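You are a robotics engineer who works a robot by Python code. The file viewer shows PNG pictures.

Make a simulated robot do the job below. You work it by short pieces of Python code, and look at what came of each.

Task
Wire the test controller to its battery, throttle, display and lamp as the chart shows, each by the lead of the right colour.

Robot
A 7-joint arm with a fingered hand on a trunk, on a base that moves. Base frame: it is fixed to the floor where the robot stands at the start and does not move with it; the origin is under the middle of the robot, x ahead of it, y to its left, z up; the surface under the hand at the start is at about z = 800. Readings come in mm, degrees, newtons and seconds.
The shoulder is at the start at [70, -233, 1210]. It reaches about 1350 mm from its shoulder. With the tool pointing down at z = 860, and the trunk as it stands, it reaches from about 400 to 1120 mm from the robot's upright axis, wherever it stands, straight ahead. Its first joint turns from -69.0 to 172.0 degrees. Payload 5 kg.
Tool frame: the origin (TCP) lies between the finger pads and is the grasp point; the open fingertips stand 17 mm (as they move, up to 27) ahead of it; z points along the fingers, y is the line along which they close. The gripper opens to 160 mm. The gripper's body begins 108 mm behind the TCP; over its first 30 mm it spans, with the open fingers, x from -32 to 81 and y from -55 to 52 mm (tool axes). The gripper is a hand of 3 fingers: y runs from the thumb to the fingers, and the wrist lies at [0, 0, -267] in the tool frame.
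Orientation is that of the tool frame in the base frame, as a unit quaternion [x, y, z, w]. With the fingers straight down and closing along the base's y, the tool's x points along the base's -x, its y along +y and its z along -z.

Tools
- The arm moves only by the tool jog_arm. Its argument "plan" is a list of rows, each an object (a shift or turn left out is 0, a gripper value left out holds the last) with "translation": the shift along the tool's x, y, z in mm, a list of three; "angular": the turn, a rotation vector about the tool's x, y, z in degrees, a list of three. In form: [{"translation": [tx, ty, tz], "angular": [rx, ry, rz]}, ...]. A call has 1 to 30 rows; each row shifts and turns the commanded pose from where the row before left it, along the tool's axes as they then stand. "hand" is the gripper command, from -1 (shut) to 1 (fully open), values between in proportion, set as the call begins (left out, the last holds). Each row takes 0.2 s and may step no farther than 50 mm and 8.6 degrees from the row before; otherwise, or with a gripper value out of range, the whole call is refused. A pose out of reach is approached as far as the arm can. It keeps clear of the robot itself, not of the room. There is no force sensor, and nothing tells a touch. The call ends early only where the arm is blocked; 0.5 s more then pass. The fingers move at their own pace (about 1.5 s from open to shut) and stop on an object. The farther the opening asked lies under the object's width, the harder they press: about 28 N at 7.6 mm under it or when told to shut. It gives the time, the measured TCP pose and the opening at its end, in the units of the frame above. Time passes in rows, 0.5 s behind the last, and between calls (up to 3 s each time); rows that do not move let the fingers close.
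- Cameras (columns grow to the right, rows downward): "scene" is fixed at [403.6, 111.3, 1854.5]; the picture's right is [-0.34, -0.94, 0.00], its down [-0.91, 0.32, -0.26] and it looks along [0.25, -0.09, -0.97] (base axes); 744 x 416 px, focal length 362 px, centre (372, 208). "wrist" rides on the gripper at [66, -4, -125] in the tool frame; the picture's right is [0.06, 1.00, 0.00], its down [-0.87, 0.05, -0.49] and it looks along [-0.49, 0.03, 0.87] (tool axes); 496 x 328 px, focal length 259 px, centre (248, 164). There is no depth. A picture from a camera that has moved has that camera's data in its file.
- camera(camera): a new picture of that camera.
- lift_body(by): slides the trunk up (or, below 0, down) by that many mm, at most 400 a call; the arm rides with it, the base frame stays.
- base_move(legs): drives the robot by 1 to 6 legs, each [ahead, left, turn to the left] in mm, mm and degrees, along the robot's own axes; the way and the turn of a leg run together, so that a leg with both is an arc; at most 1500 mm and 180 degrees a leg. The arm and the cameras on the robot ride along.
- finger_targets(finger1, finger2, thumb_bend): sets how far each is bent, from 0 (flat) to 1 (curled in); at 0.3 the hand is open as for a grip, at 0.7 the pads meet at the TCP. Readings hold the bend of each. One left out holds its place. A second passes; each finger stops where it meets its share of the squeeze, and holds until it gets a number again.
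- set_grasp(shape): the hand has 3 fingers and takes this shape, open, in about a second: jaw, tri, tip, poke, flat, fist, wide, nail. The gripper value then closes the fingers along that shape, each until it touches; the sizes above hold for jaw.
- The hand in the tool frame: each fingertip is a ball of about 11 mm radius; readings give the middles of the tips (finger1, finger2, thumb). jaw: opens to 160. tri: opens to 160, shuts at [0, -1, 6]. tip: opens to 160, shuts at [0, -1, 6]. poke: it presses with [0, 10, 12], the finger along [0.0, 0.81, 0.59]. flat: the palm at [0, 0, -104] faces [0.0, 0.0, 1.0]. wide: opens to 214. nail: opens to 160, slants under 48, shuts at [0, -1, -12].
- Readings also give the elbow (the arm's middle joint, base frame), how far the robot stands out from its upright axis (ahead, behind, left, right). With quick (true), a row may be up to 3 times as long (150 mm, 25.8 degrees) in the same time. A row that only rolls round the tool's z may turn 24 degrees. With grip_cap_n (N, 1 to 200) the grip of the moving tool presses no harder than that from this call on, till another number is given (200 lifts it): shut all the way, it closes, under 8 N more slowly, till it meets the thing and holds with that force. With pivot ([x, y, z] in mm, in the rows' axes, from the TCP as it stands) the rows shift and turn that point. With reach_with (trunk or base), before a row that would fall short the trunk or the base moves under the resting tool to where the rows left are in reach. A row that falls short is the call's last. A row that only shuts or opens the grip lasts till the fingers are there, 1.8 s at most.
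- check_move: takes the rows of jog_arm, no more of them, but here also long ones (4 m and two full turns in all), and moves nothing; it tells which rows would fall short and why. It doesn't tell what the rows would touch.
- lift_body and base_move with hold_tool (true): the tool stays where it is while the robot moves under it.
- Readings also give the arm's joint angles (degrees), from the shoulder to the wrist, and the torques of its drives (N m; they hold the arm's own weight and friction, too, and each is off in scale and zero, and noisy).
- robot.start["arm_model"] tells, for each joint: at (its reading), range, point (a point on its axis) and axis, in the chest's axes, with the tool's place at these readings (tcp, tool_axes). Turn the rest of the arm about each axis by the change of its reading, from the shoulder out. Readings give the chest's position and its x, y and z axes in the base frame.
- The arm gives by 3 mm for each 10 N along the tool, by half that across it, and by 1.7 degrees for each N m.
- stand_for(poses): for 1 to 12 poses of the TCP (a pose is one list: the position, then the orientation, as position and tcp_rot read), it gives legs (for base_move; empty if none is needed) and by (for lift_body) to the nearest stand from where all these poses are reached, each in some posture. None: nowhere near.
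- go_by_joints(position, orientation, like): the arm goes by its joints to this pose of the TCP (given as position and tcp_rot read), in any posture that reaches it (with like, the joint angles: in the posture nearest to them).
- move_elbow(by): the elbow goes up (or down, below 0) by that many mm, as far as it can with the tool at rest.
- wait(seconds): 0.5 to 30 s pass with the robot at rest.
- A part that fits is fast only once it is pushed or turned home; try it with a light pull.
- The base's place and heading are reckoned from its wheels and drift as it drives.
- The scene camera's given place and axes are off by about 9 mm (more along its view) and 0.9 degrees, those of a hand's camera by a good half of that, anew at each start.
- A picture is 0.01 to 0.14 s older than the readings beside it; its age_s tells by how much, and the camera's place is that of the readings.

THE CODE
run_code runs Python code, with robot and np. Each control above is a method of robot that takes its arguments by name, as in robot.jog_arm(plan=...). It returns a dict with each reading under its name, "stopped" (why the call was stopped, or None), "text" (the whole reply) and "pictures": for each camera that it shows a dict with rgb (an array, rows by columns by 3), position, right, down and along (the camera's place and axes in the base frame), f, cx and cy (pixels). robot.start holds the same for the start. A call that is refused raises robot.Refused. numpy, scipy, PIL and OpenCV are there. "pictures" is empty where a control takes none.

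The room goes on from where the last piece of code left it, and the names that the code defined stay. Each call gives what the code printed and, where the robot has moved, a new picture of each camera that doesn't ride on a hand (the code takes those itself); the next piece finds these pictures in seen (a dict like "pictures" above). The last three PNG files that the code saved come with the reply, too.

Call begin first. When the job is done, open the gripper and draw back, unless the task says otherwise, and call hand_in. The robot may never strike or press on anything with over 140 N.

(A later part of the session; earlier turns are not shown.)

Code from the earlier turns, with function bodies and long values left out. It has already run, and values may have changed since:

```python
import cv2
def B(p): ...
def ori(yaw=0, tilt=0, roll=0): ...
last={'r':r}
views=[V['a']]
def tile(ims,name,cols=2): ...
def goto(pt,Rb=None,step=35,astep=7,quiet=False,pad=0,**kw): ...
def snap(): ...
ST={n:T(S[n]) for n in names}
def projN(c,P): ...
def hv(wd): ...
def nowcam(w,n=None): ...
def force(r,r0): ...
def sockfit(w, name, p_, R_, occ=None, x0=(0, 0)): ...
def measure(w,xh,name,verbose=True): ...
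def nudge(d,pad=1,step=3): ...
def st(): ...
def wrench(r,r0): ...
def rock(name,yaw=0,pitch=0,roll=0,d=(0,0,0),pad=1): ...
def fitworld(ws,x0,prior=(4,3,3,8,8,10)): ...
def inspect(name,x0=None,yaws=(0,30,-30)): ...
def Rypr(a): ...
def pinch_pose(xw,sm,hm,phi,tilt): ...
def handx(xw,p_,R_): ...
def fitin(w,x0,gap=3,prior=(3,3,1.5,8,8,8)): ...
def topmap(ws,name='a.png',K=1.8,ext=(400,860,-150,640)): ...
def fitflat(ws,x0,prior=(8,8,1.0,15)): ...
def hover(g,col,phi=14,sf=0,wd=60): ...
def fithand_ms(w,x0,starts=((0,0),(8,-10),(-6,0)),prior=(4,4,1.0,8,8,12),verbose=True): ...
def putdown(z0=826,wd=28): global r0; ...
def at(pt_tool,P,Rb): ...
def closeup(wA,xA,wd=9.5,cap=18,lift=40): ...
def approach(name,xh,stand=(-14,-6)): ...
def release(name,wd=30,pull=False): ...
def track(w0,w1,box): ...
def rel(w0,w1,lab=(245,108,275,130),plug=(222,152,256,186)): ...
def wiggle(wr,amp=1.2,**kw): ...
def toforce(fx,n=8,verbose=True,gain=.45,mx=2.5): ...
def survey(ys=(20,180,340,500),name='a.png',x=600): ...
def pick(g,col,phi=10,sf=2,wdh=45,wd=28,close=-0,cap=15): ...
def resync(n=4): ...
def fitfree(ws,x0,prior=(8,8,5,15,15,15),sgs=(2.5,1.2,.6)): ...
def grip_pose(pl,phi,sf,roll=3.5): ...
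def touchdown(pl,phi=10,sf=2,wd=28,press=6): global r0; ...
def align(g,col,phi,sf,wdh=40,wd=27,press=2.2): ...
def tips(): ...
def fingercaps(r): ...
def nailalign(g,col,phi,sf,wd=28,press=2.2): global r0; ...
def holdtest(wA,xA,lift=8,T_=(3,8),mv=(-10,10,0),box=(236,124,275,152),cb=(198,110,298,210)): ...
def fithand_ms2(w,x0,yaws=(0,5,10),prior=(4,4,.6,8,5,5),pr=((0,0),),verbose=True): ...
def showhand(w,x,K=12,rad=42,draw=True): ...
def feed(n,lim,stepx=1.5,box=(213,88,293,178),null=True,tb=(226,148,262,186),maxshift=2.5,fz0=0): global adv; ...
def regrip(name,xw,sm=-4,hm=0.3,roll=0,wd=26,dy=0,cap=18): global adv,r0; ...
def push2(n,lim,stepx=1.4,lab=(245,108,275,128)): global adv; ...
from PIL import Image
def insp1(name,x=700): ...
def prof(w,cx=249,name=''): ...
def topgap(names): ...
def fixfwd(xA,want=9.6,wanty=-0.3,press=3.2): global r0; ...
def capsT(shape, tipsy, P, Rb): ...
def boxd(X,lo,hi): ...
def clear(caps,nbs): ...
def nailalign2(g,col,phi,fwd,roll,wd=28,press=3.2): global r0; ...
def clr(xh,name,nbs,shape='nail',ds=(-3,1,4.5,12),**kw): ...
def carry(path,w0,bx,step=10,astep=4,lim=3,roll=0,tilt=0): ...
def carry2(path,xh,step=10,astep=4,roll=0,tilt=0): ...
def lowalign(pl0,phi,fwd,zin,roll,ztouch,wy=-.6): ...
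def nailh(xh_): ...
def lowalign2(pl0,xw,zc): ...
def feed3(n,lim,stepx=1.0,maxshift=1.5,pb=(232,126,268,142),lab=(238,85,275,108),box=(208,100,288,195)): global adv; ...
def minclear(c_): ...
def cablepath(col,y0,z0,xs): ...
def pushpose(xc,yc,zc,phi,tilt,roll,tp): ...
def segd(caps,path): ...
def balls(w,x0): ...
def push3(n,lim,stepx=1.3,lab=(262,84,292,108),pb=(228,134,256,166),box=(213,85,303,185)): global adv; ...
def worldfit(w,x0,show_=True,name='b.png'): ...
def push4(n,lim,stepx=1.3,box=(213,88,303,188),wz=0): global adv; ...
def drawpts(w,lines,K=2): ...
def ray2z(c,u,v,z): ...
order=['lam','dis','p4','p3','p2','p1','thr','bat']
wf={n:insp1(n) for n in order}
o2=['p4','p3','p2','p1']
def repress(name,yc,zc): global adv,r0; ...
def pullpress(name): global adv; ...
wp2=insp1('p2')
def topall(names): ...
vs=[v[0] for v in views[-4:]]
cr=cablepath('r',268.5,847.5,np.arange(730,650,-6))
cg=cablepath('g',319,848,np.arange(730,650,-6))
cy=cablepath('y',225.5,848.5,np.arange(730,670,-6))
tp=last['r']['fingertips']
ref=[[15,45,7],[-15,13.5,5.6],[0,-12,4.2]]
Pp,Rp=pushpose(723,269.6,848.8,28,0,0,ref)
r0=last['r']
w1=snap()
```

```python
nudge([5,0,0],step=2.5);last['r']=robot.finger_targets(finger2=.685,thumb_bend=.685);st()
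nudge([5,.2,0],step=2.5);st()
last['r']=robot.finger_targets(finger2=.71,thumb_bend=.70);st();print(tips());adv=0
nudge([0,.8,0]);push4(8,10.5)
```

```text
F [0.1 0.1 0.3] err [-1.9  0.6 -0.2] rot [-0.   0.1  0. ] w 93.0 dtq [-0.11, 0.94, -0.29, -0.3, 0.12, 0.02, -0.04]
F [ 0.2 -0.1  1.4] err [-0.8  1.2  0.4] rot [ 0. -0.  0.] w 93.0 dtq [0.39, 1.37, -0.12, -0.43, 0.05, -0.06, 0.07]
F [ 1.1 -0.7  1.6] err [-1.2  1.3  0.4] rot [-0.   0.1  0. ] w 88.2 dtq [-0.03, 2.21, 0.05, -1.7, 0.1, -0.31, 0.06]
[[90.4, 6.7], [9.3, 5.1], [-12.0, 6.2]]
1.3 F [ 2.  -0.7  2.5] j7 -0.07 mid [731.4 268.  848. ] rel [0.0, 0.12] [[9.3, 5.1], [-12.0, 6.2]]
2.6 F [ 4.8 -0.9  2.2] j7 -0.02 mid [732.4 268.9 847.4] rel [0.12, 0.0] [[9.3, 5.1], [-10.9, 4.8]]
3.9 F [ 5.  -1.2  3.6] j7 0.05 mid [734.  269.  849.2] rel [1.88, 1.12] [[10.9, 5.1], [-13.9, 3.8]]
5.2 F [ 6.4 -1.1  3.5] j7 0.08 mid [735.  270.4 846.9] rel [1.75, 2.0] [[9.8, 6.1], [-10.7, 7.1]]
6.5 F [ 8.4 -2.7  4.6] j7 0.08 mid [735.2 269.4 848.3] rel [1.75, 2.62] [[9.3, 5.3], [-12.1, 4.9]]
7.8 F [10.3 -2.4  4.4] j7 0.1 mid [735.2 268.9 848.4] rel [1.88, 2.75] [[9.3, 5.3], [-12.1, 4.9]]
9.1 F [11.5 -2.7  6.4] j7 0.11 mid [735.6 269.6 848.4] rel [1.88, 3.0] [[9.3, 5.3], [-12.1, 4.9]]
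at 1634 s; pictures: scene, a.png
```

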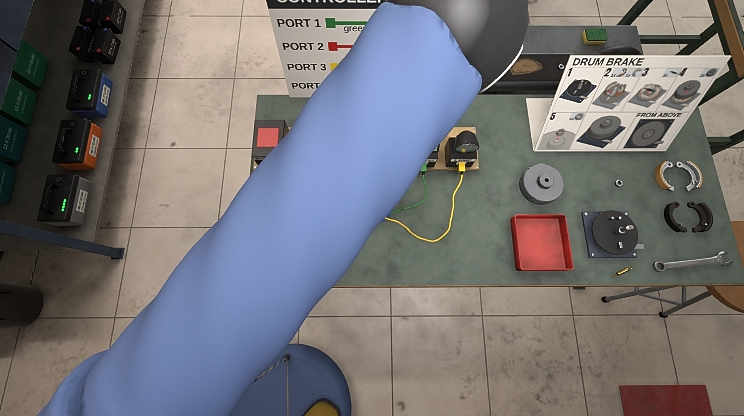

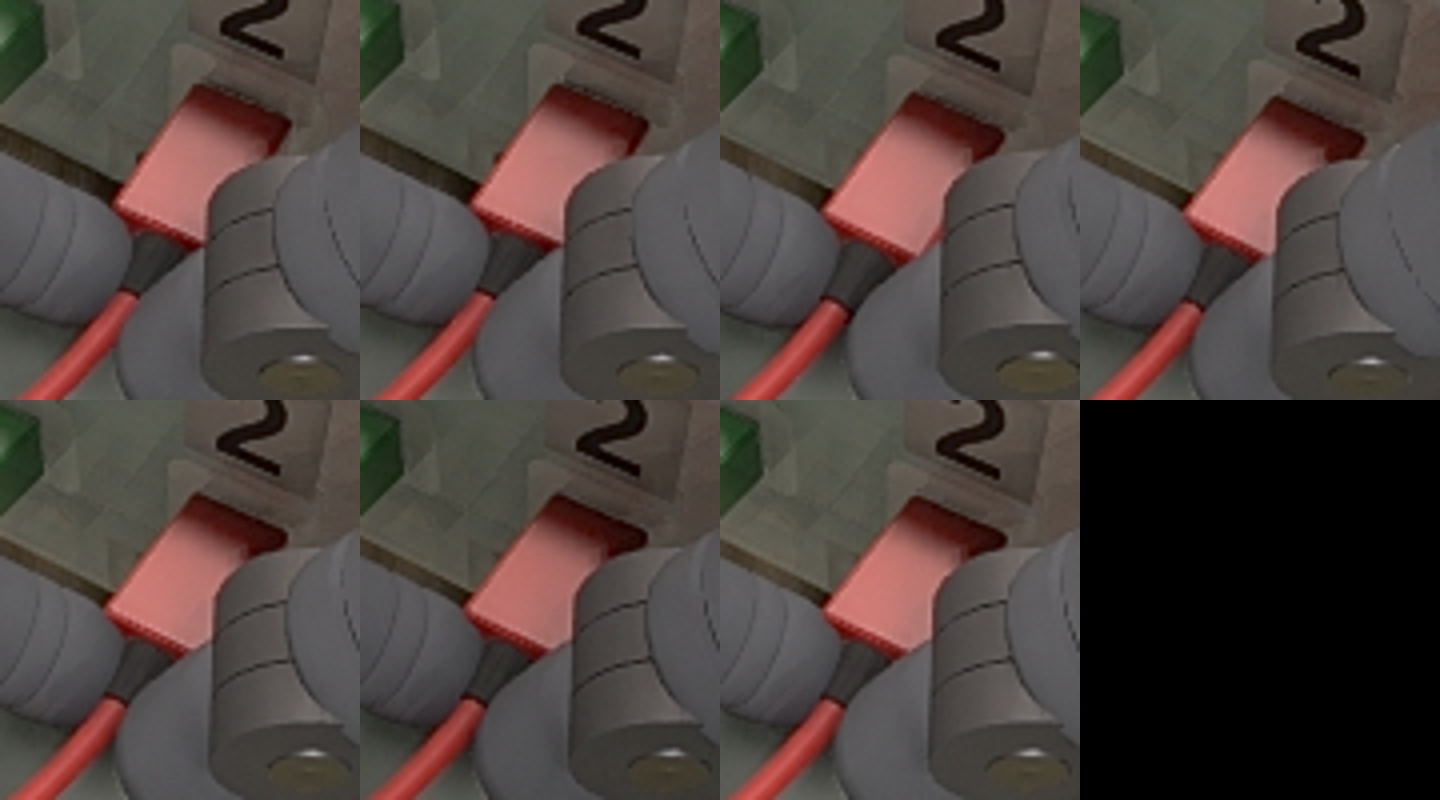

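```python
nudge([0,.5,0]);toforce(2.0)
last['r']=robot.finger_targets(finger2=.68,thumb_bend=.683);st();print(tips())
nudge([-10,0,0],step=2.5);st();last['r']=robot.finger_targets(finger2=.665,thumb_bend=.67);nudge([0,0,18],step=4);nudge([-8,0,22],step=8)
goto([690,270,895],ori(0,0),step=12,astep=4,quiet=True)
last['r']=robot.set_grasp(shape='jaw')
wf2={n:insp1(n) for n in o2}
tile([cv2.resize(prof(wf2[n],name=n),(400,400),interpolation=cv2.INTER_AREA) for n in o2[::-1]],'b.png',4)
goto([660,300,900],ori(0,0),hand=hv(60),quiet=True)
goto([655,300,900],ori(90,0),astep=8,quiet=True);goto([660,310,900],ori(178,0),astep=8,quiet=True)
topall(['p1','p2','p3','p4'])
```

```text
[727.6 267.9 854.2] F [ 3.  -1.   1.6] err [-0.8  0.5  0.5] rot [-0.   0.1  0.2] w 88.9 dtq [1.0, 2.81, 0.65, -3.38, 0.38, -0.77, 0.08]
F [0.  0.3 0.8] err [-0.5  0.5  0.1] rot [ 0.2 -0.1 -0.1] w 92.3 dtq [0.35, 0.53, 0.04, -0.53, 0.13, 0.09, -0.03]
[[90.4, 6.7], [14.0, 5.8], [-16.3, 4.6]]
F [-0.1 -0.   1.6] err [-2.2  0.9 -1. ] rot [ 0.1 -0.1 -0.1] w 91.8 dtq [0.35, 1.32, -0.07, 0.58, 0.0, -0.04, -0.01]
at 1672 s; pictures: scene, b.png, a.png
```

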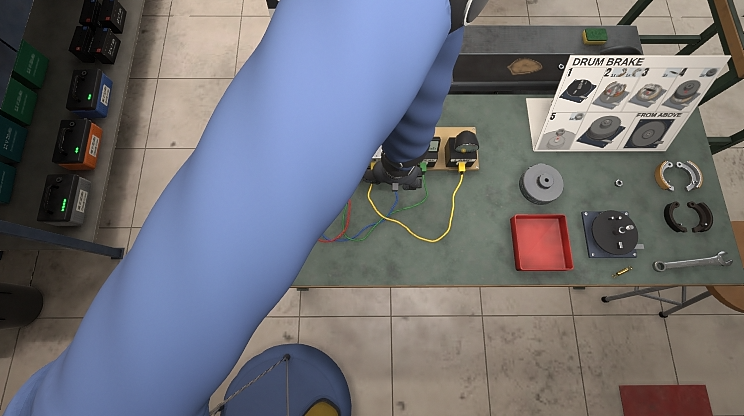

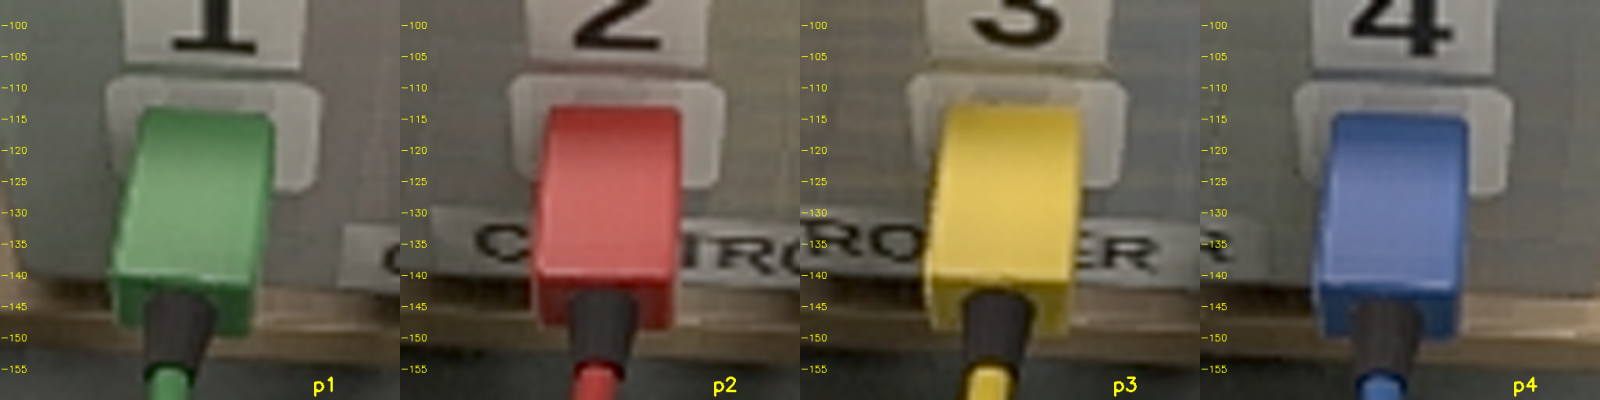

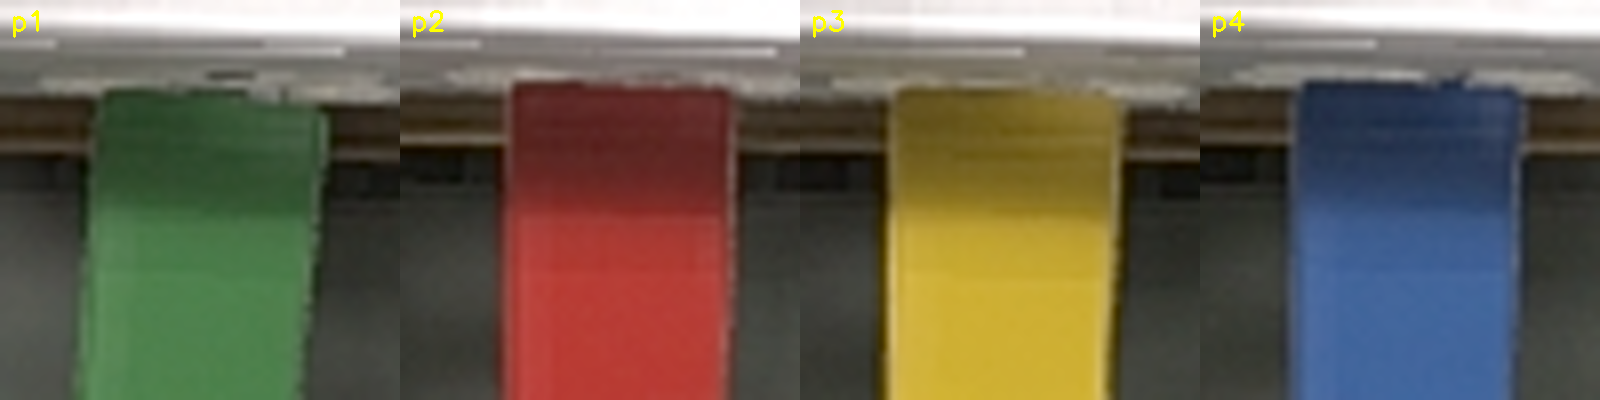

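```python
goto([660,250,900],ori(178,0),step=25,quiet=True);goto([660,300,900],ori(100,0),astep=8,quiet=True)
goto([675,318,897],ori(28,0),step=20,astep=8,hand=hv(20),pad=3,grip_cap_n=20,quiet=True)
last['r']=robot.finger_targets(finger1=.53,finger2=.675,thumb_bend=.68);print(last['r']['fingertips'])
Pp,Rp=pushpose(723,318.6,849,28,0,0,ref)
goto(Pp+[-4,0,34],Rp,step=10,astep=4,pad=1,quiet=True);goto(Pp+[0,0,24],Rp,step=6,pad=2,quiet=True);resync(3);r0=last['r']
ok=True
for i in range(4):
    nudge([0,0,-6],step=3);F=force(last['r'],r0);print(F)
    if abs(F[1])>1.2 or F[2]<-4: ok=False;break
w1=snap();worldfit(w1,[757.3,317.6,849,-2.5,1,0],name='c.png')
if ok:
    nudge([5,0,0],step=2.5);last['r']=robot.finger_targets(finger2=.685,thumb_bend=.685);st()
    nudge([5,-.3,0],step=2.5);st()
    last['r']=robot.finger_targets(finger2=.71,thumb_bend=.70);st();print(tips());adv=0
    nudge([0,-.6,0]);push4(8,10.5)
```

```text
[[15.3, 43.2, 5.9], [-15.8, 17.1, 5.6], [-0.4, -15.9, 5.4]]
resync [-1.4  0.8 -1.3] [-0.1 -0.1  0.1]
[ 0.  -0.3  2.1]
[ 0.1 -0.3  1.7]
[ 0.1 -0.4  0.9]
[ 0.1 -0.3  1.3]
plug world [760.3 319.9 847. ] ypr [-1.   7.7  0.7] balls [[-40.0, 16.7, 7.5], [-37.3, -19.7, 7.8]] [[719.9, 337.2, 849.2], [721.9, 300.8, 849.5]]
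F [-0.  -0.4  2.3] err [-0.8 -0.  -1.3] rot [-0.  0.  0.] w 47.0 dtq [0.32, 2.0, -0.07, 0.24, -0.07, -0.1, 0.05]
F [-0.1 -0.3  1.8] err [ 1.1 -0.2  0.2] rot [0.1 0.1 0. ] w 47.0 dtq [0.52, 1.18, -0.05, 0.12, -0.09, -0.07, -0.01]
F [ 1.8 -1.6  4.1] err [ 0.6  0.1 -0.1] rot [0.1 0.1 0. ] w 43.1 dtq [0.44, 4.61, 0.32, -2.98, -0.03, -0.59, 0.09]
[[44.0, 6.0], [9.0, 4.9], [-11.3, 5.1]]
1.3 F [ 3.  -1.8  4.6] j7 0.05 mid [733.2 317.3 849.8] rel [0.25, 0.25] [[9.0, 4.9], [-11.3, 5.1]]
2.6 F [ 5.2 -2.   4.6] j7 0.09 mid [733.3 317.9 848.9] rel [0.38, 0.5] [[9.0, 4.9], [-11.3, 5.1]]
3.9 F [ 5.4 -1.2  4.5] j7 0.09 mid [734.4 318.2 848.8] rel [1.62, 0.75] [[10.0, 6.0], [-11.3, 5.1]]
5.2 F [ 6.8 -1.4  5.2] j7 0.06 mid [735.4 317.9 849.2] rel [1.38, 0.38] [[10.0, 6.0], [-12.1, 4.4]]
6.5 F [ 9.4 -1.8  5.9] j7 0.1 mid [735.  318.1 848.3] rel [1.5, 0.38] [[10.0, 6.0], [-11.8, 6.2]]
7.8 F [10.5 -0.6  5.6] j7 0.09 mid [735.6 318.8 848.8] rel [1.75, 0.38] [[11.1, 6.1], [-11.2, 4.4]]
9.1 F [13.2 -1.8  5.6] j7 0.06 mid [734.  318.  848.7] rel [1.5, 0.25] [[9.5, 6.3], [-12.4, 4.7]]
at 1696 s; pictures: scene, c.png, a.png
```

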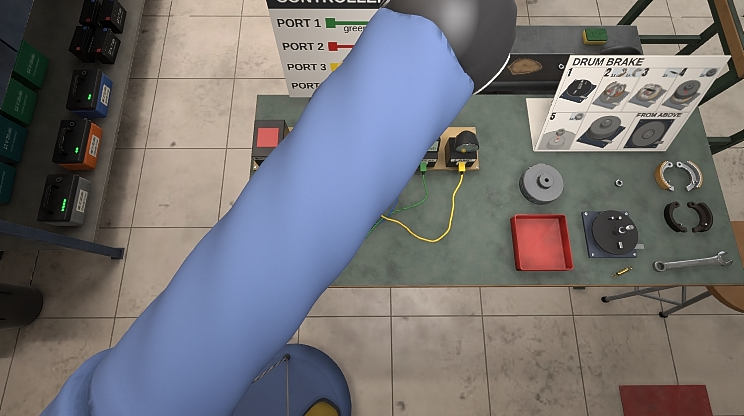

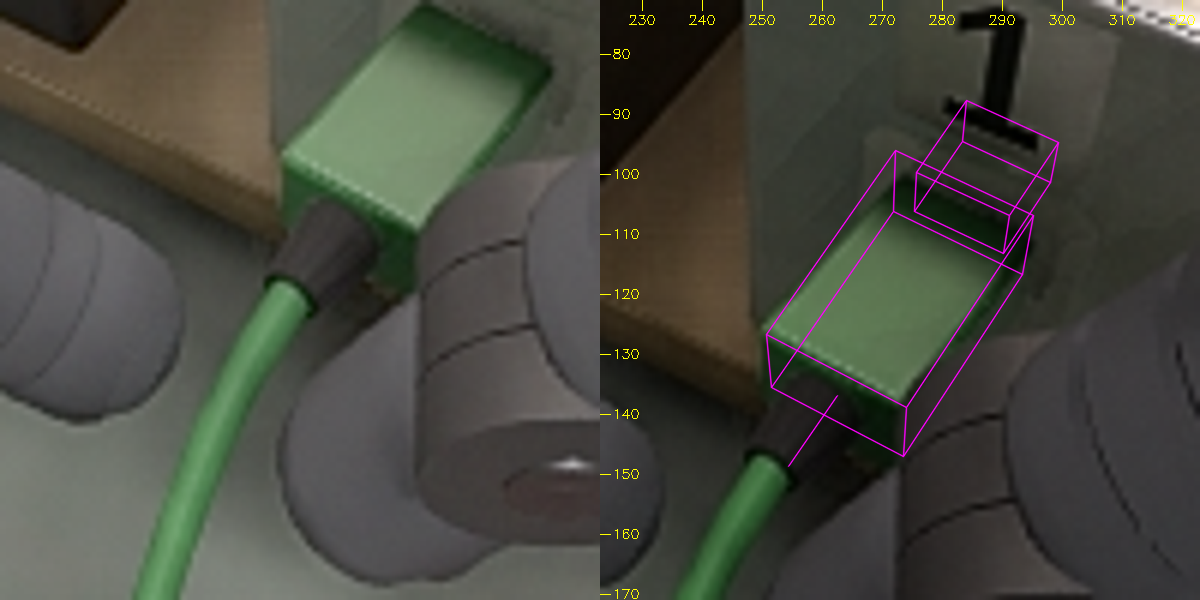

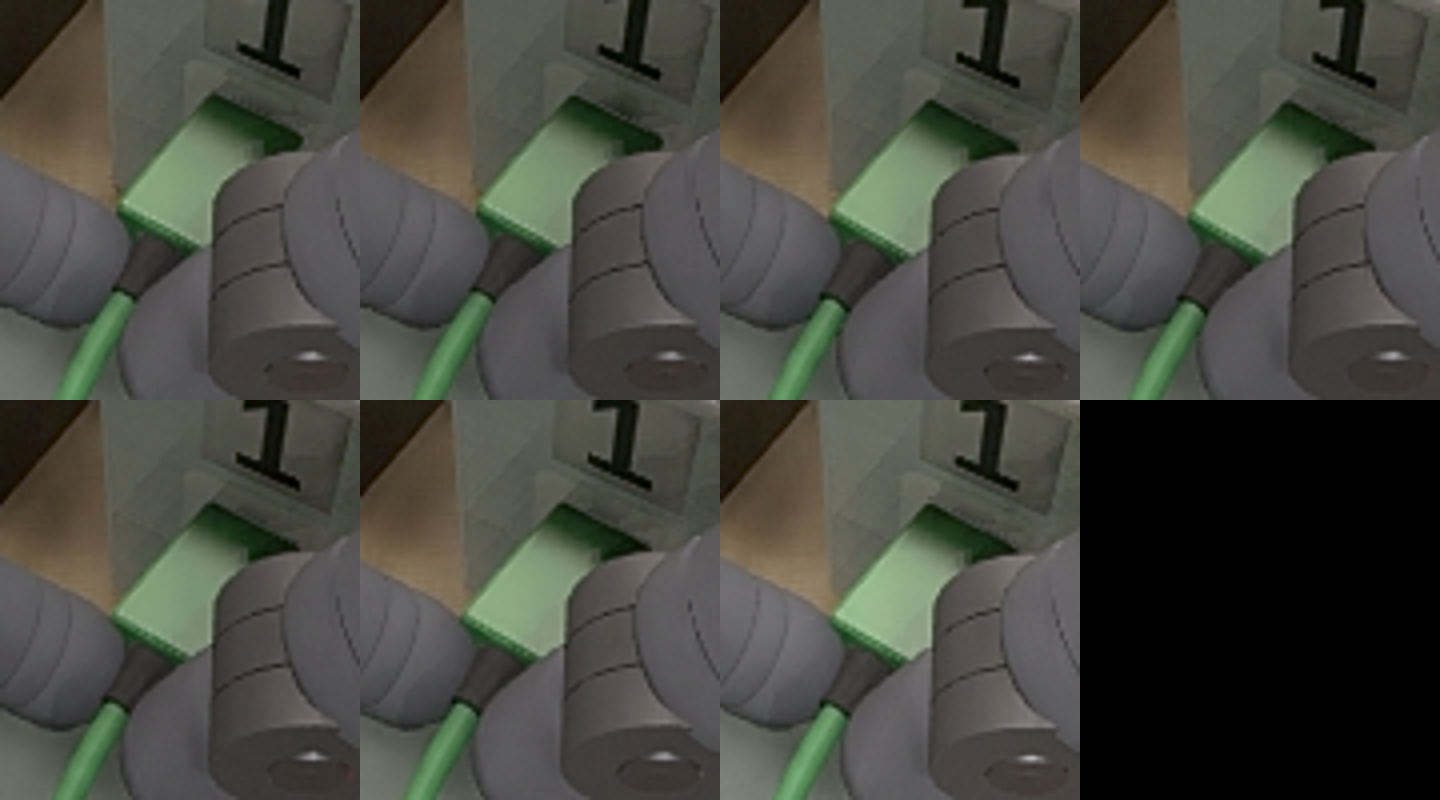

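```python
for i in range(2):
    nudge([0,-.9,0]);st()
for i in range(6):
    F=force(last['r'],r0)
    if F[0]<3.5: break
    nudge([-min(2.5,.45*(F[0]-2)),0,0])
st()
last['r']=robot.finger_targets(finger2=.68,thumb_bend=.683);st();print(tips())
nudge([-10,0.5,0],step=2.5);st();last['r']=robot.finger_targets(finger2=.665,thumb_bend=.665);nudge([0,0,18],step=4);nudge([-8,0,22],step=8)
goto([690,317,895],ori(0,0),step=12,astep=4,quiet=True)
last['r']=robot.set_grasp(shape='jaw')
wf3={n:insp1(n) for n in order}
tile([cv2.resize(prof(wf3[n],name=n),(400,400),interpolation=cv2.INTER_AREA) for n in order[::-1]],'b.png',4)
goto([660,500,900],ori(0,0),hand=hv(60),quiet=True)
goto([655,480,900],ori(90,0),astep=8,quiet=True);goto([660,480,900],ori(178,0),astep=8,quiet=True)
topall(order[::-1])
```

```text
F [13.  -0.6  6.4] err [-6.5 -1.4 -1.3] rot [-0.1  0.3  0.2] w 42.2 dtq [5.95, 10.84, 5.42, -12.49, 2.62, -2.86, 0.14]
F [13.6 -2.4  6. ] err [-6.8 -0.3 -1.6] rot [-0.1  0.3  0.2] w 43.4 dtq [4.89, 11.6, 4.74, -14.31, 2.18, -3.22, 0.08]
F [ 2.4 -0.5  3.3] err [-0.5  0.3  0.8] rot [-0.1  0.1  0. ] w 42.9 dtq [1.66, 3.99, 0.68, -2.24, 0.41, -0.62, 0.1]
F [0.3 0.3 2. ] err [-0.3  0.3  1. ] rot [ 0.1  0.1 -0.1] w 46.5 dtq [0.58, 1.44, 0.55, 0.04, 0.19, -0.04, 0.06]
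[[44.0, 6.0], [15.1, 6.2], [-14.2, 4.2]]
F [-0.1 -0.3  1.5] err [ 0.7 -0.6  1.6] rot [0.1 0.1 0. ] w 47.3 dtq [-0.15, 2.07, -0.32, 0.6, -0.03, -0.08, 0.03]
at 1764 s; pictures: scene, b.png, a.png
```

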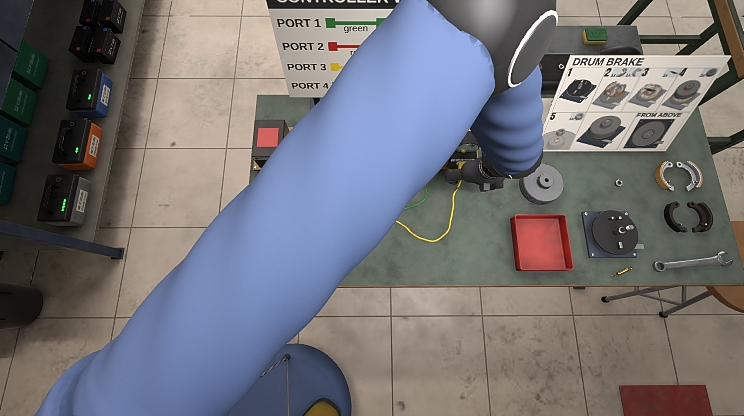

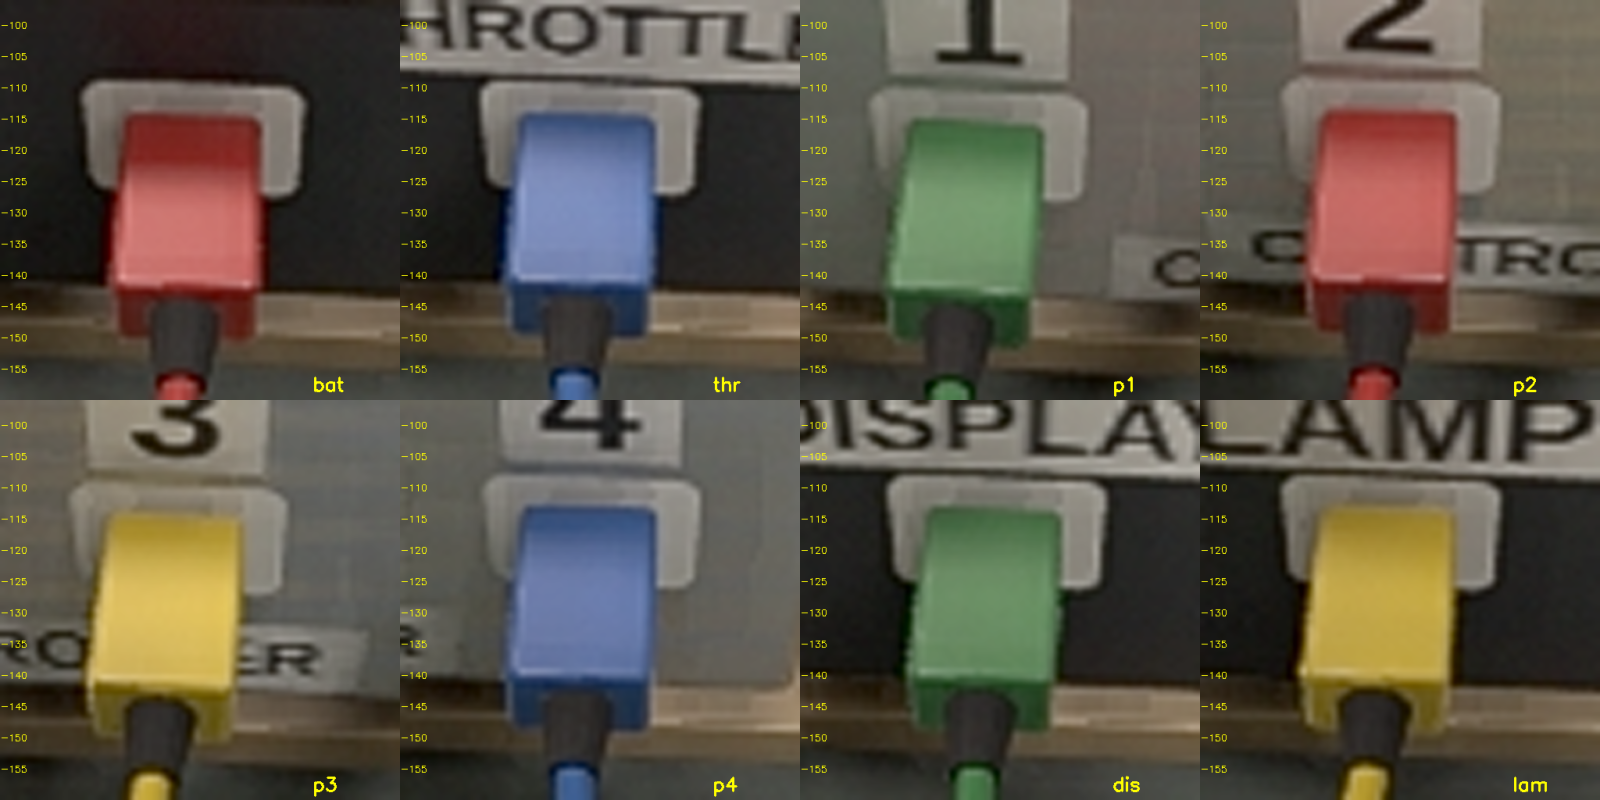

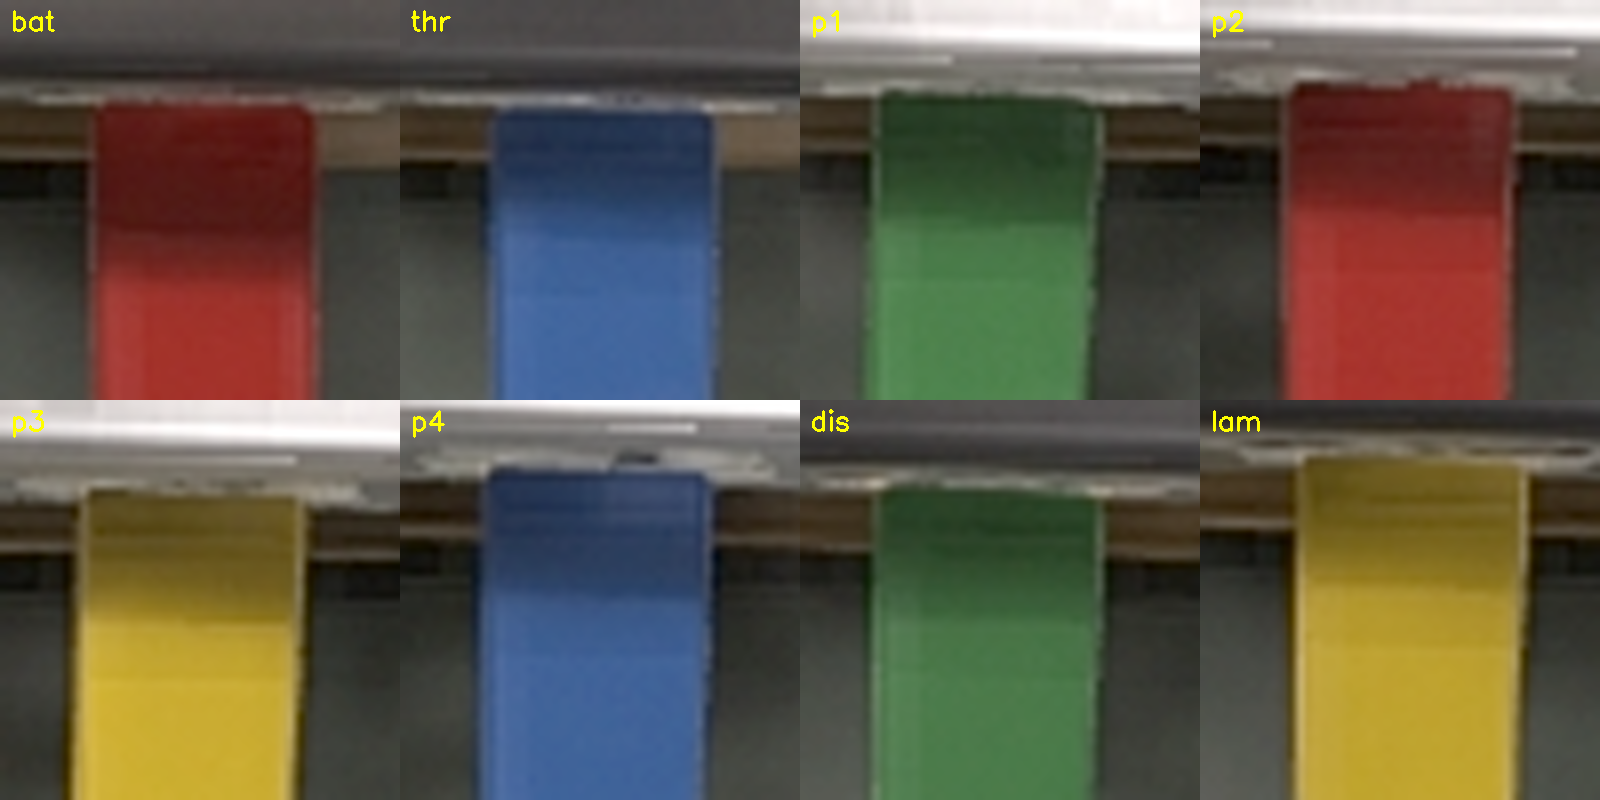

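```python
goto([640,40,915],ori(178,0),step=25,quiet=True)
goto([600,200,940],ori(90,0),astep=8,quiet=True)
goto([560,260,955],ori(0,10),astep=8,hand=1,grip_cap_n=200,pad=4,quiet=True);wa=snap()
Image.fromarray(np.ascontiguousarray(np.rot90(wa['rgb'],2))).resize((1240,820),Image.LANCZOS).save('b.png')
goto([530,520,955],ori(60,0),astep=8,pad=2)
last['r']=robot.wait(seconds=3)
sc_=robot.camera(camera='scene')['pictures']['scene']['rgb']
Image.fromarray(sc_[0:300,230:530]).resize((1200,1200),Image.LANCZOS).save('a.png');print(last['r']['gripper_width'])
```

```text
T [529.6 518.2 955.9] yaw,roll,tilt [60.   0.2  0.1] w 159.1 q [33.2, 102.8, -72.9, 138.8, -54.3, -20.3, 26.7] stop None
159.1
at 1777 s; pictures: scene, b.png, a.png
```

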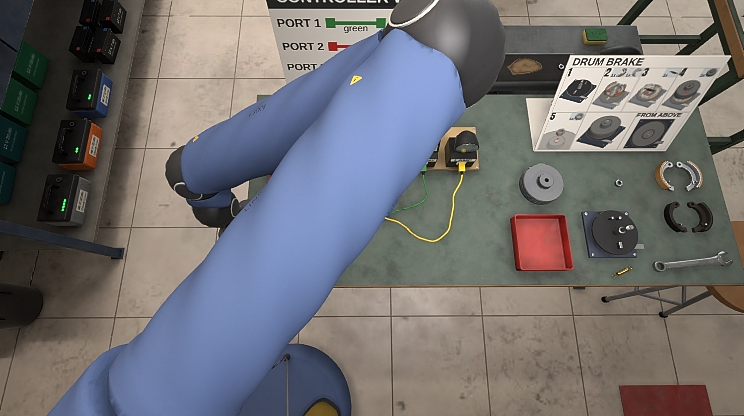

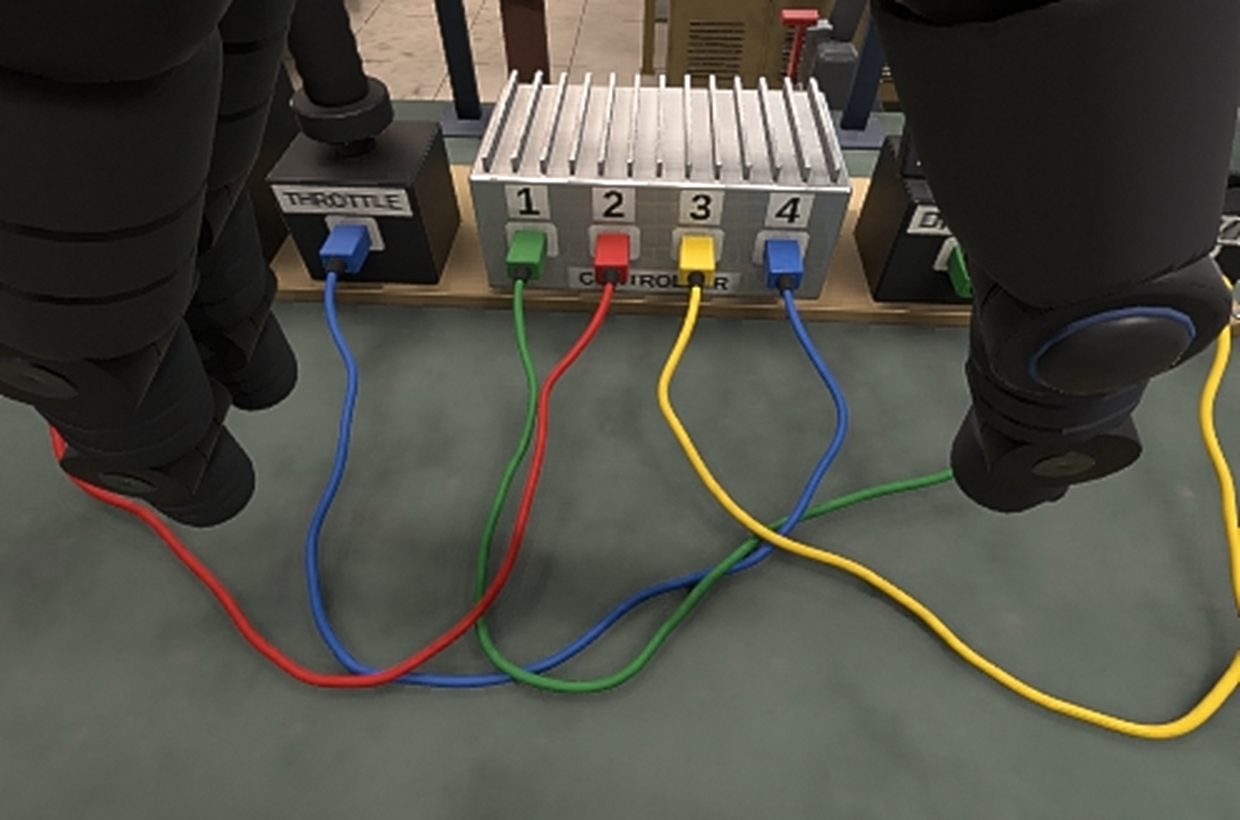

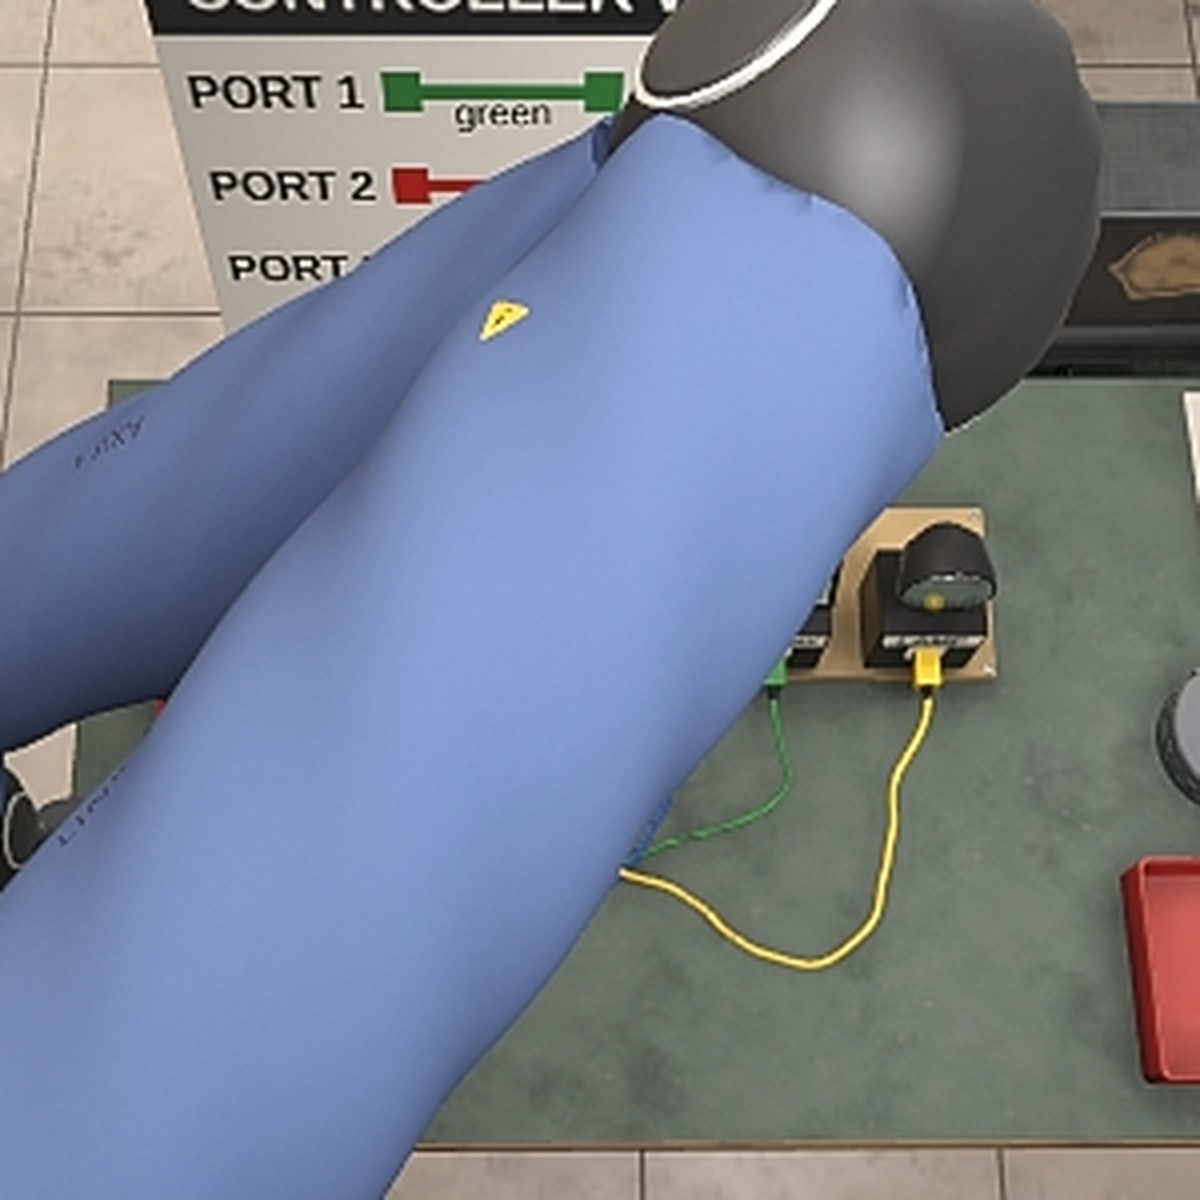

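Request:
hand_in()

```text
Handed in.
```

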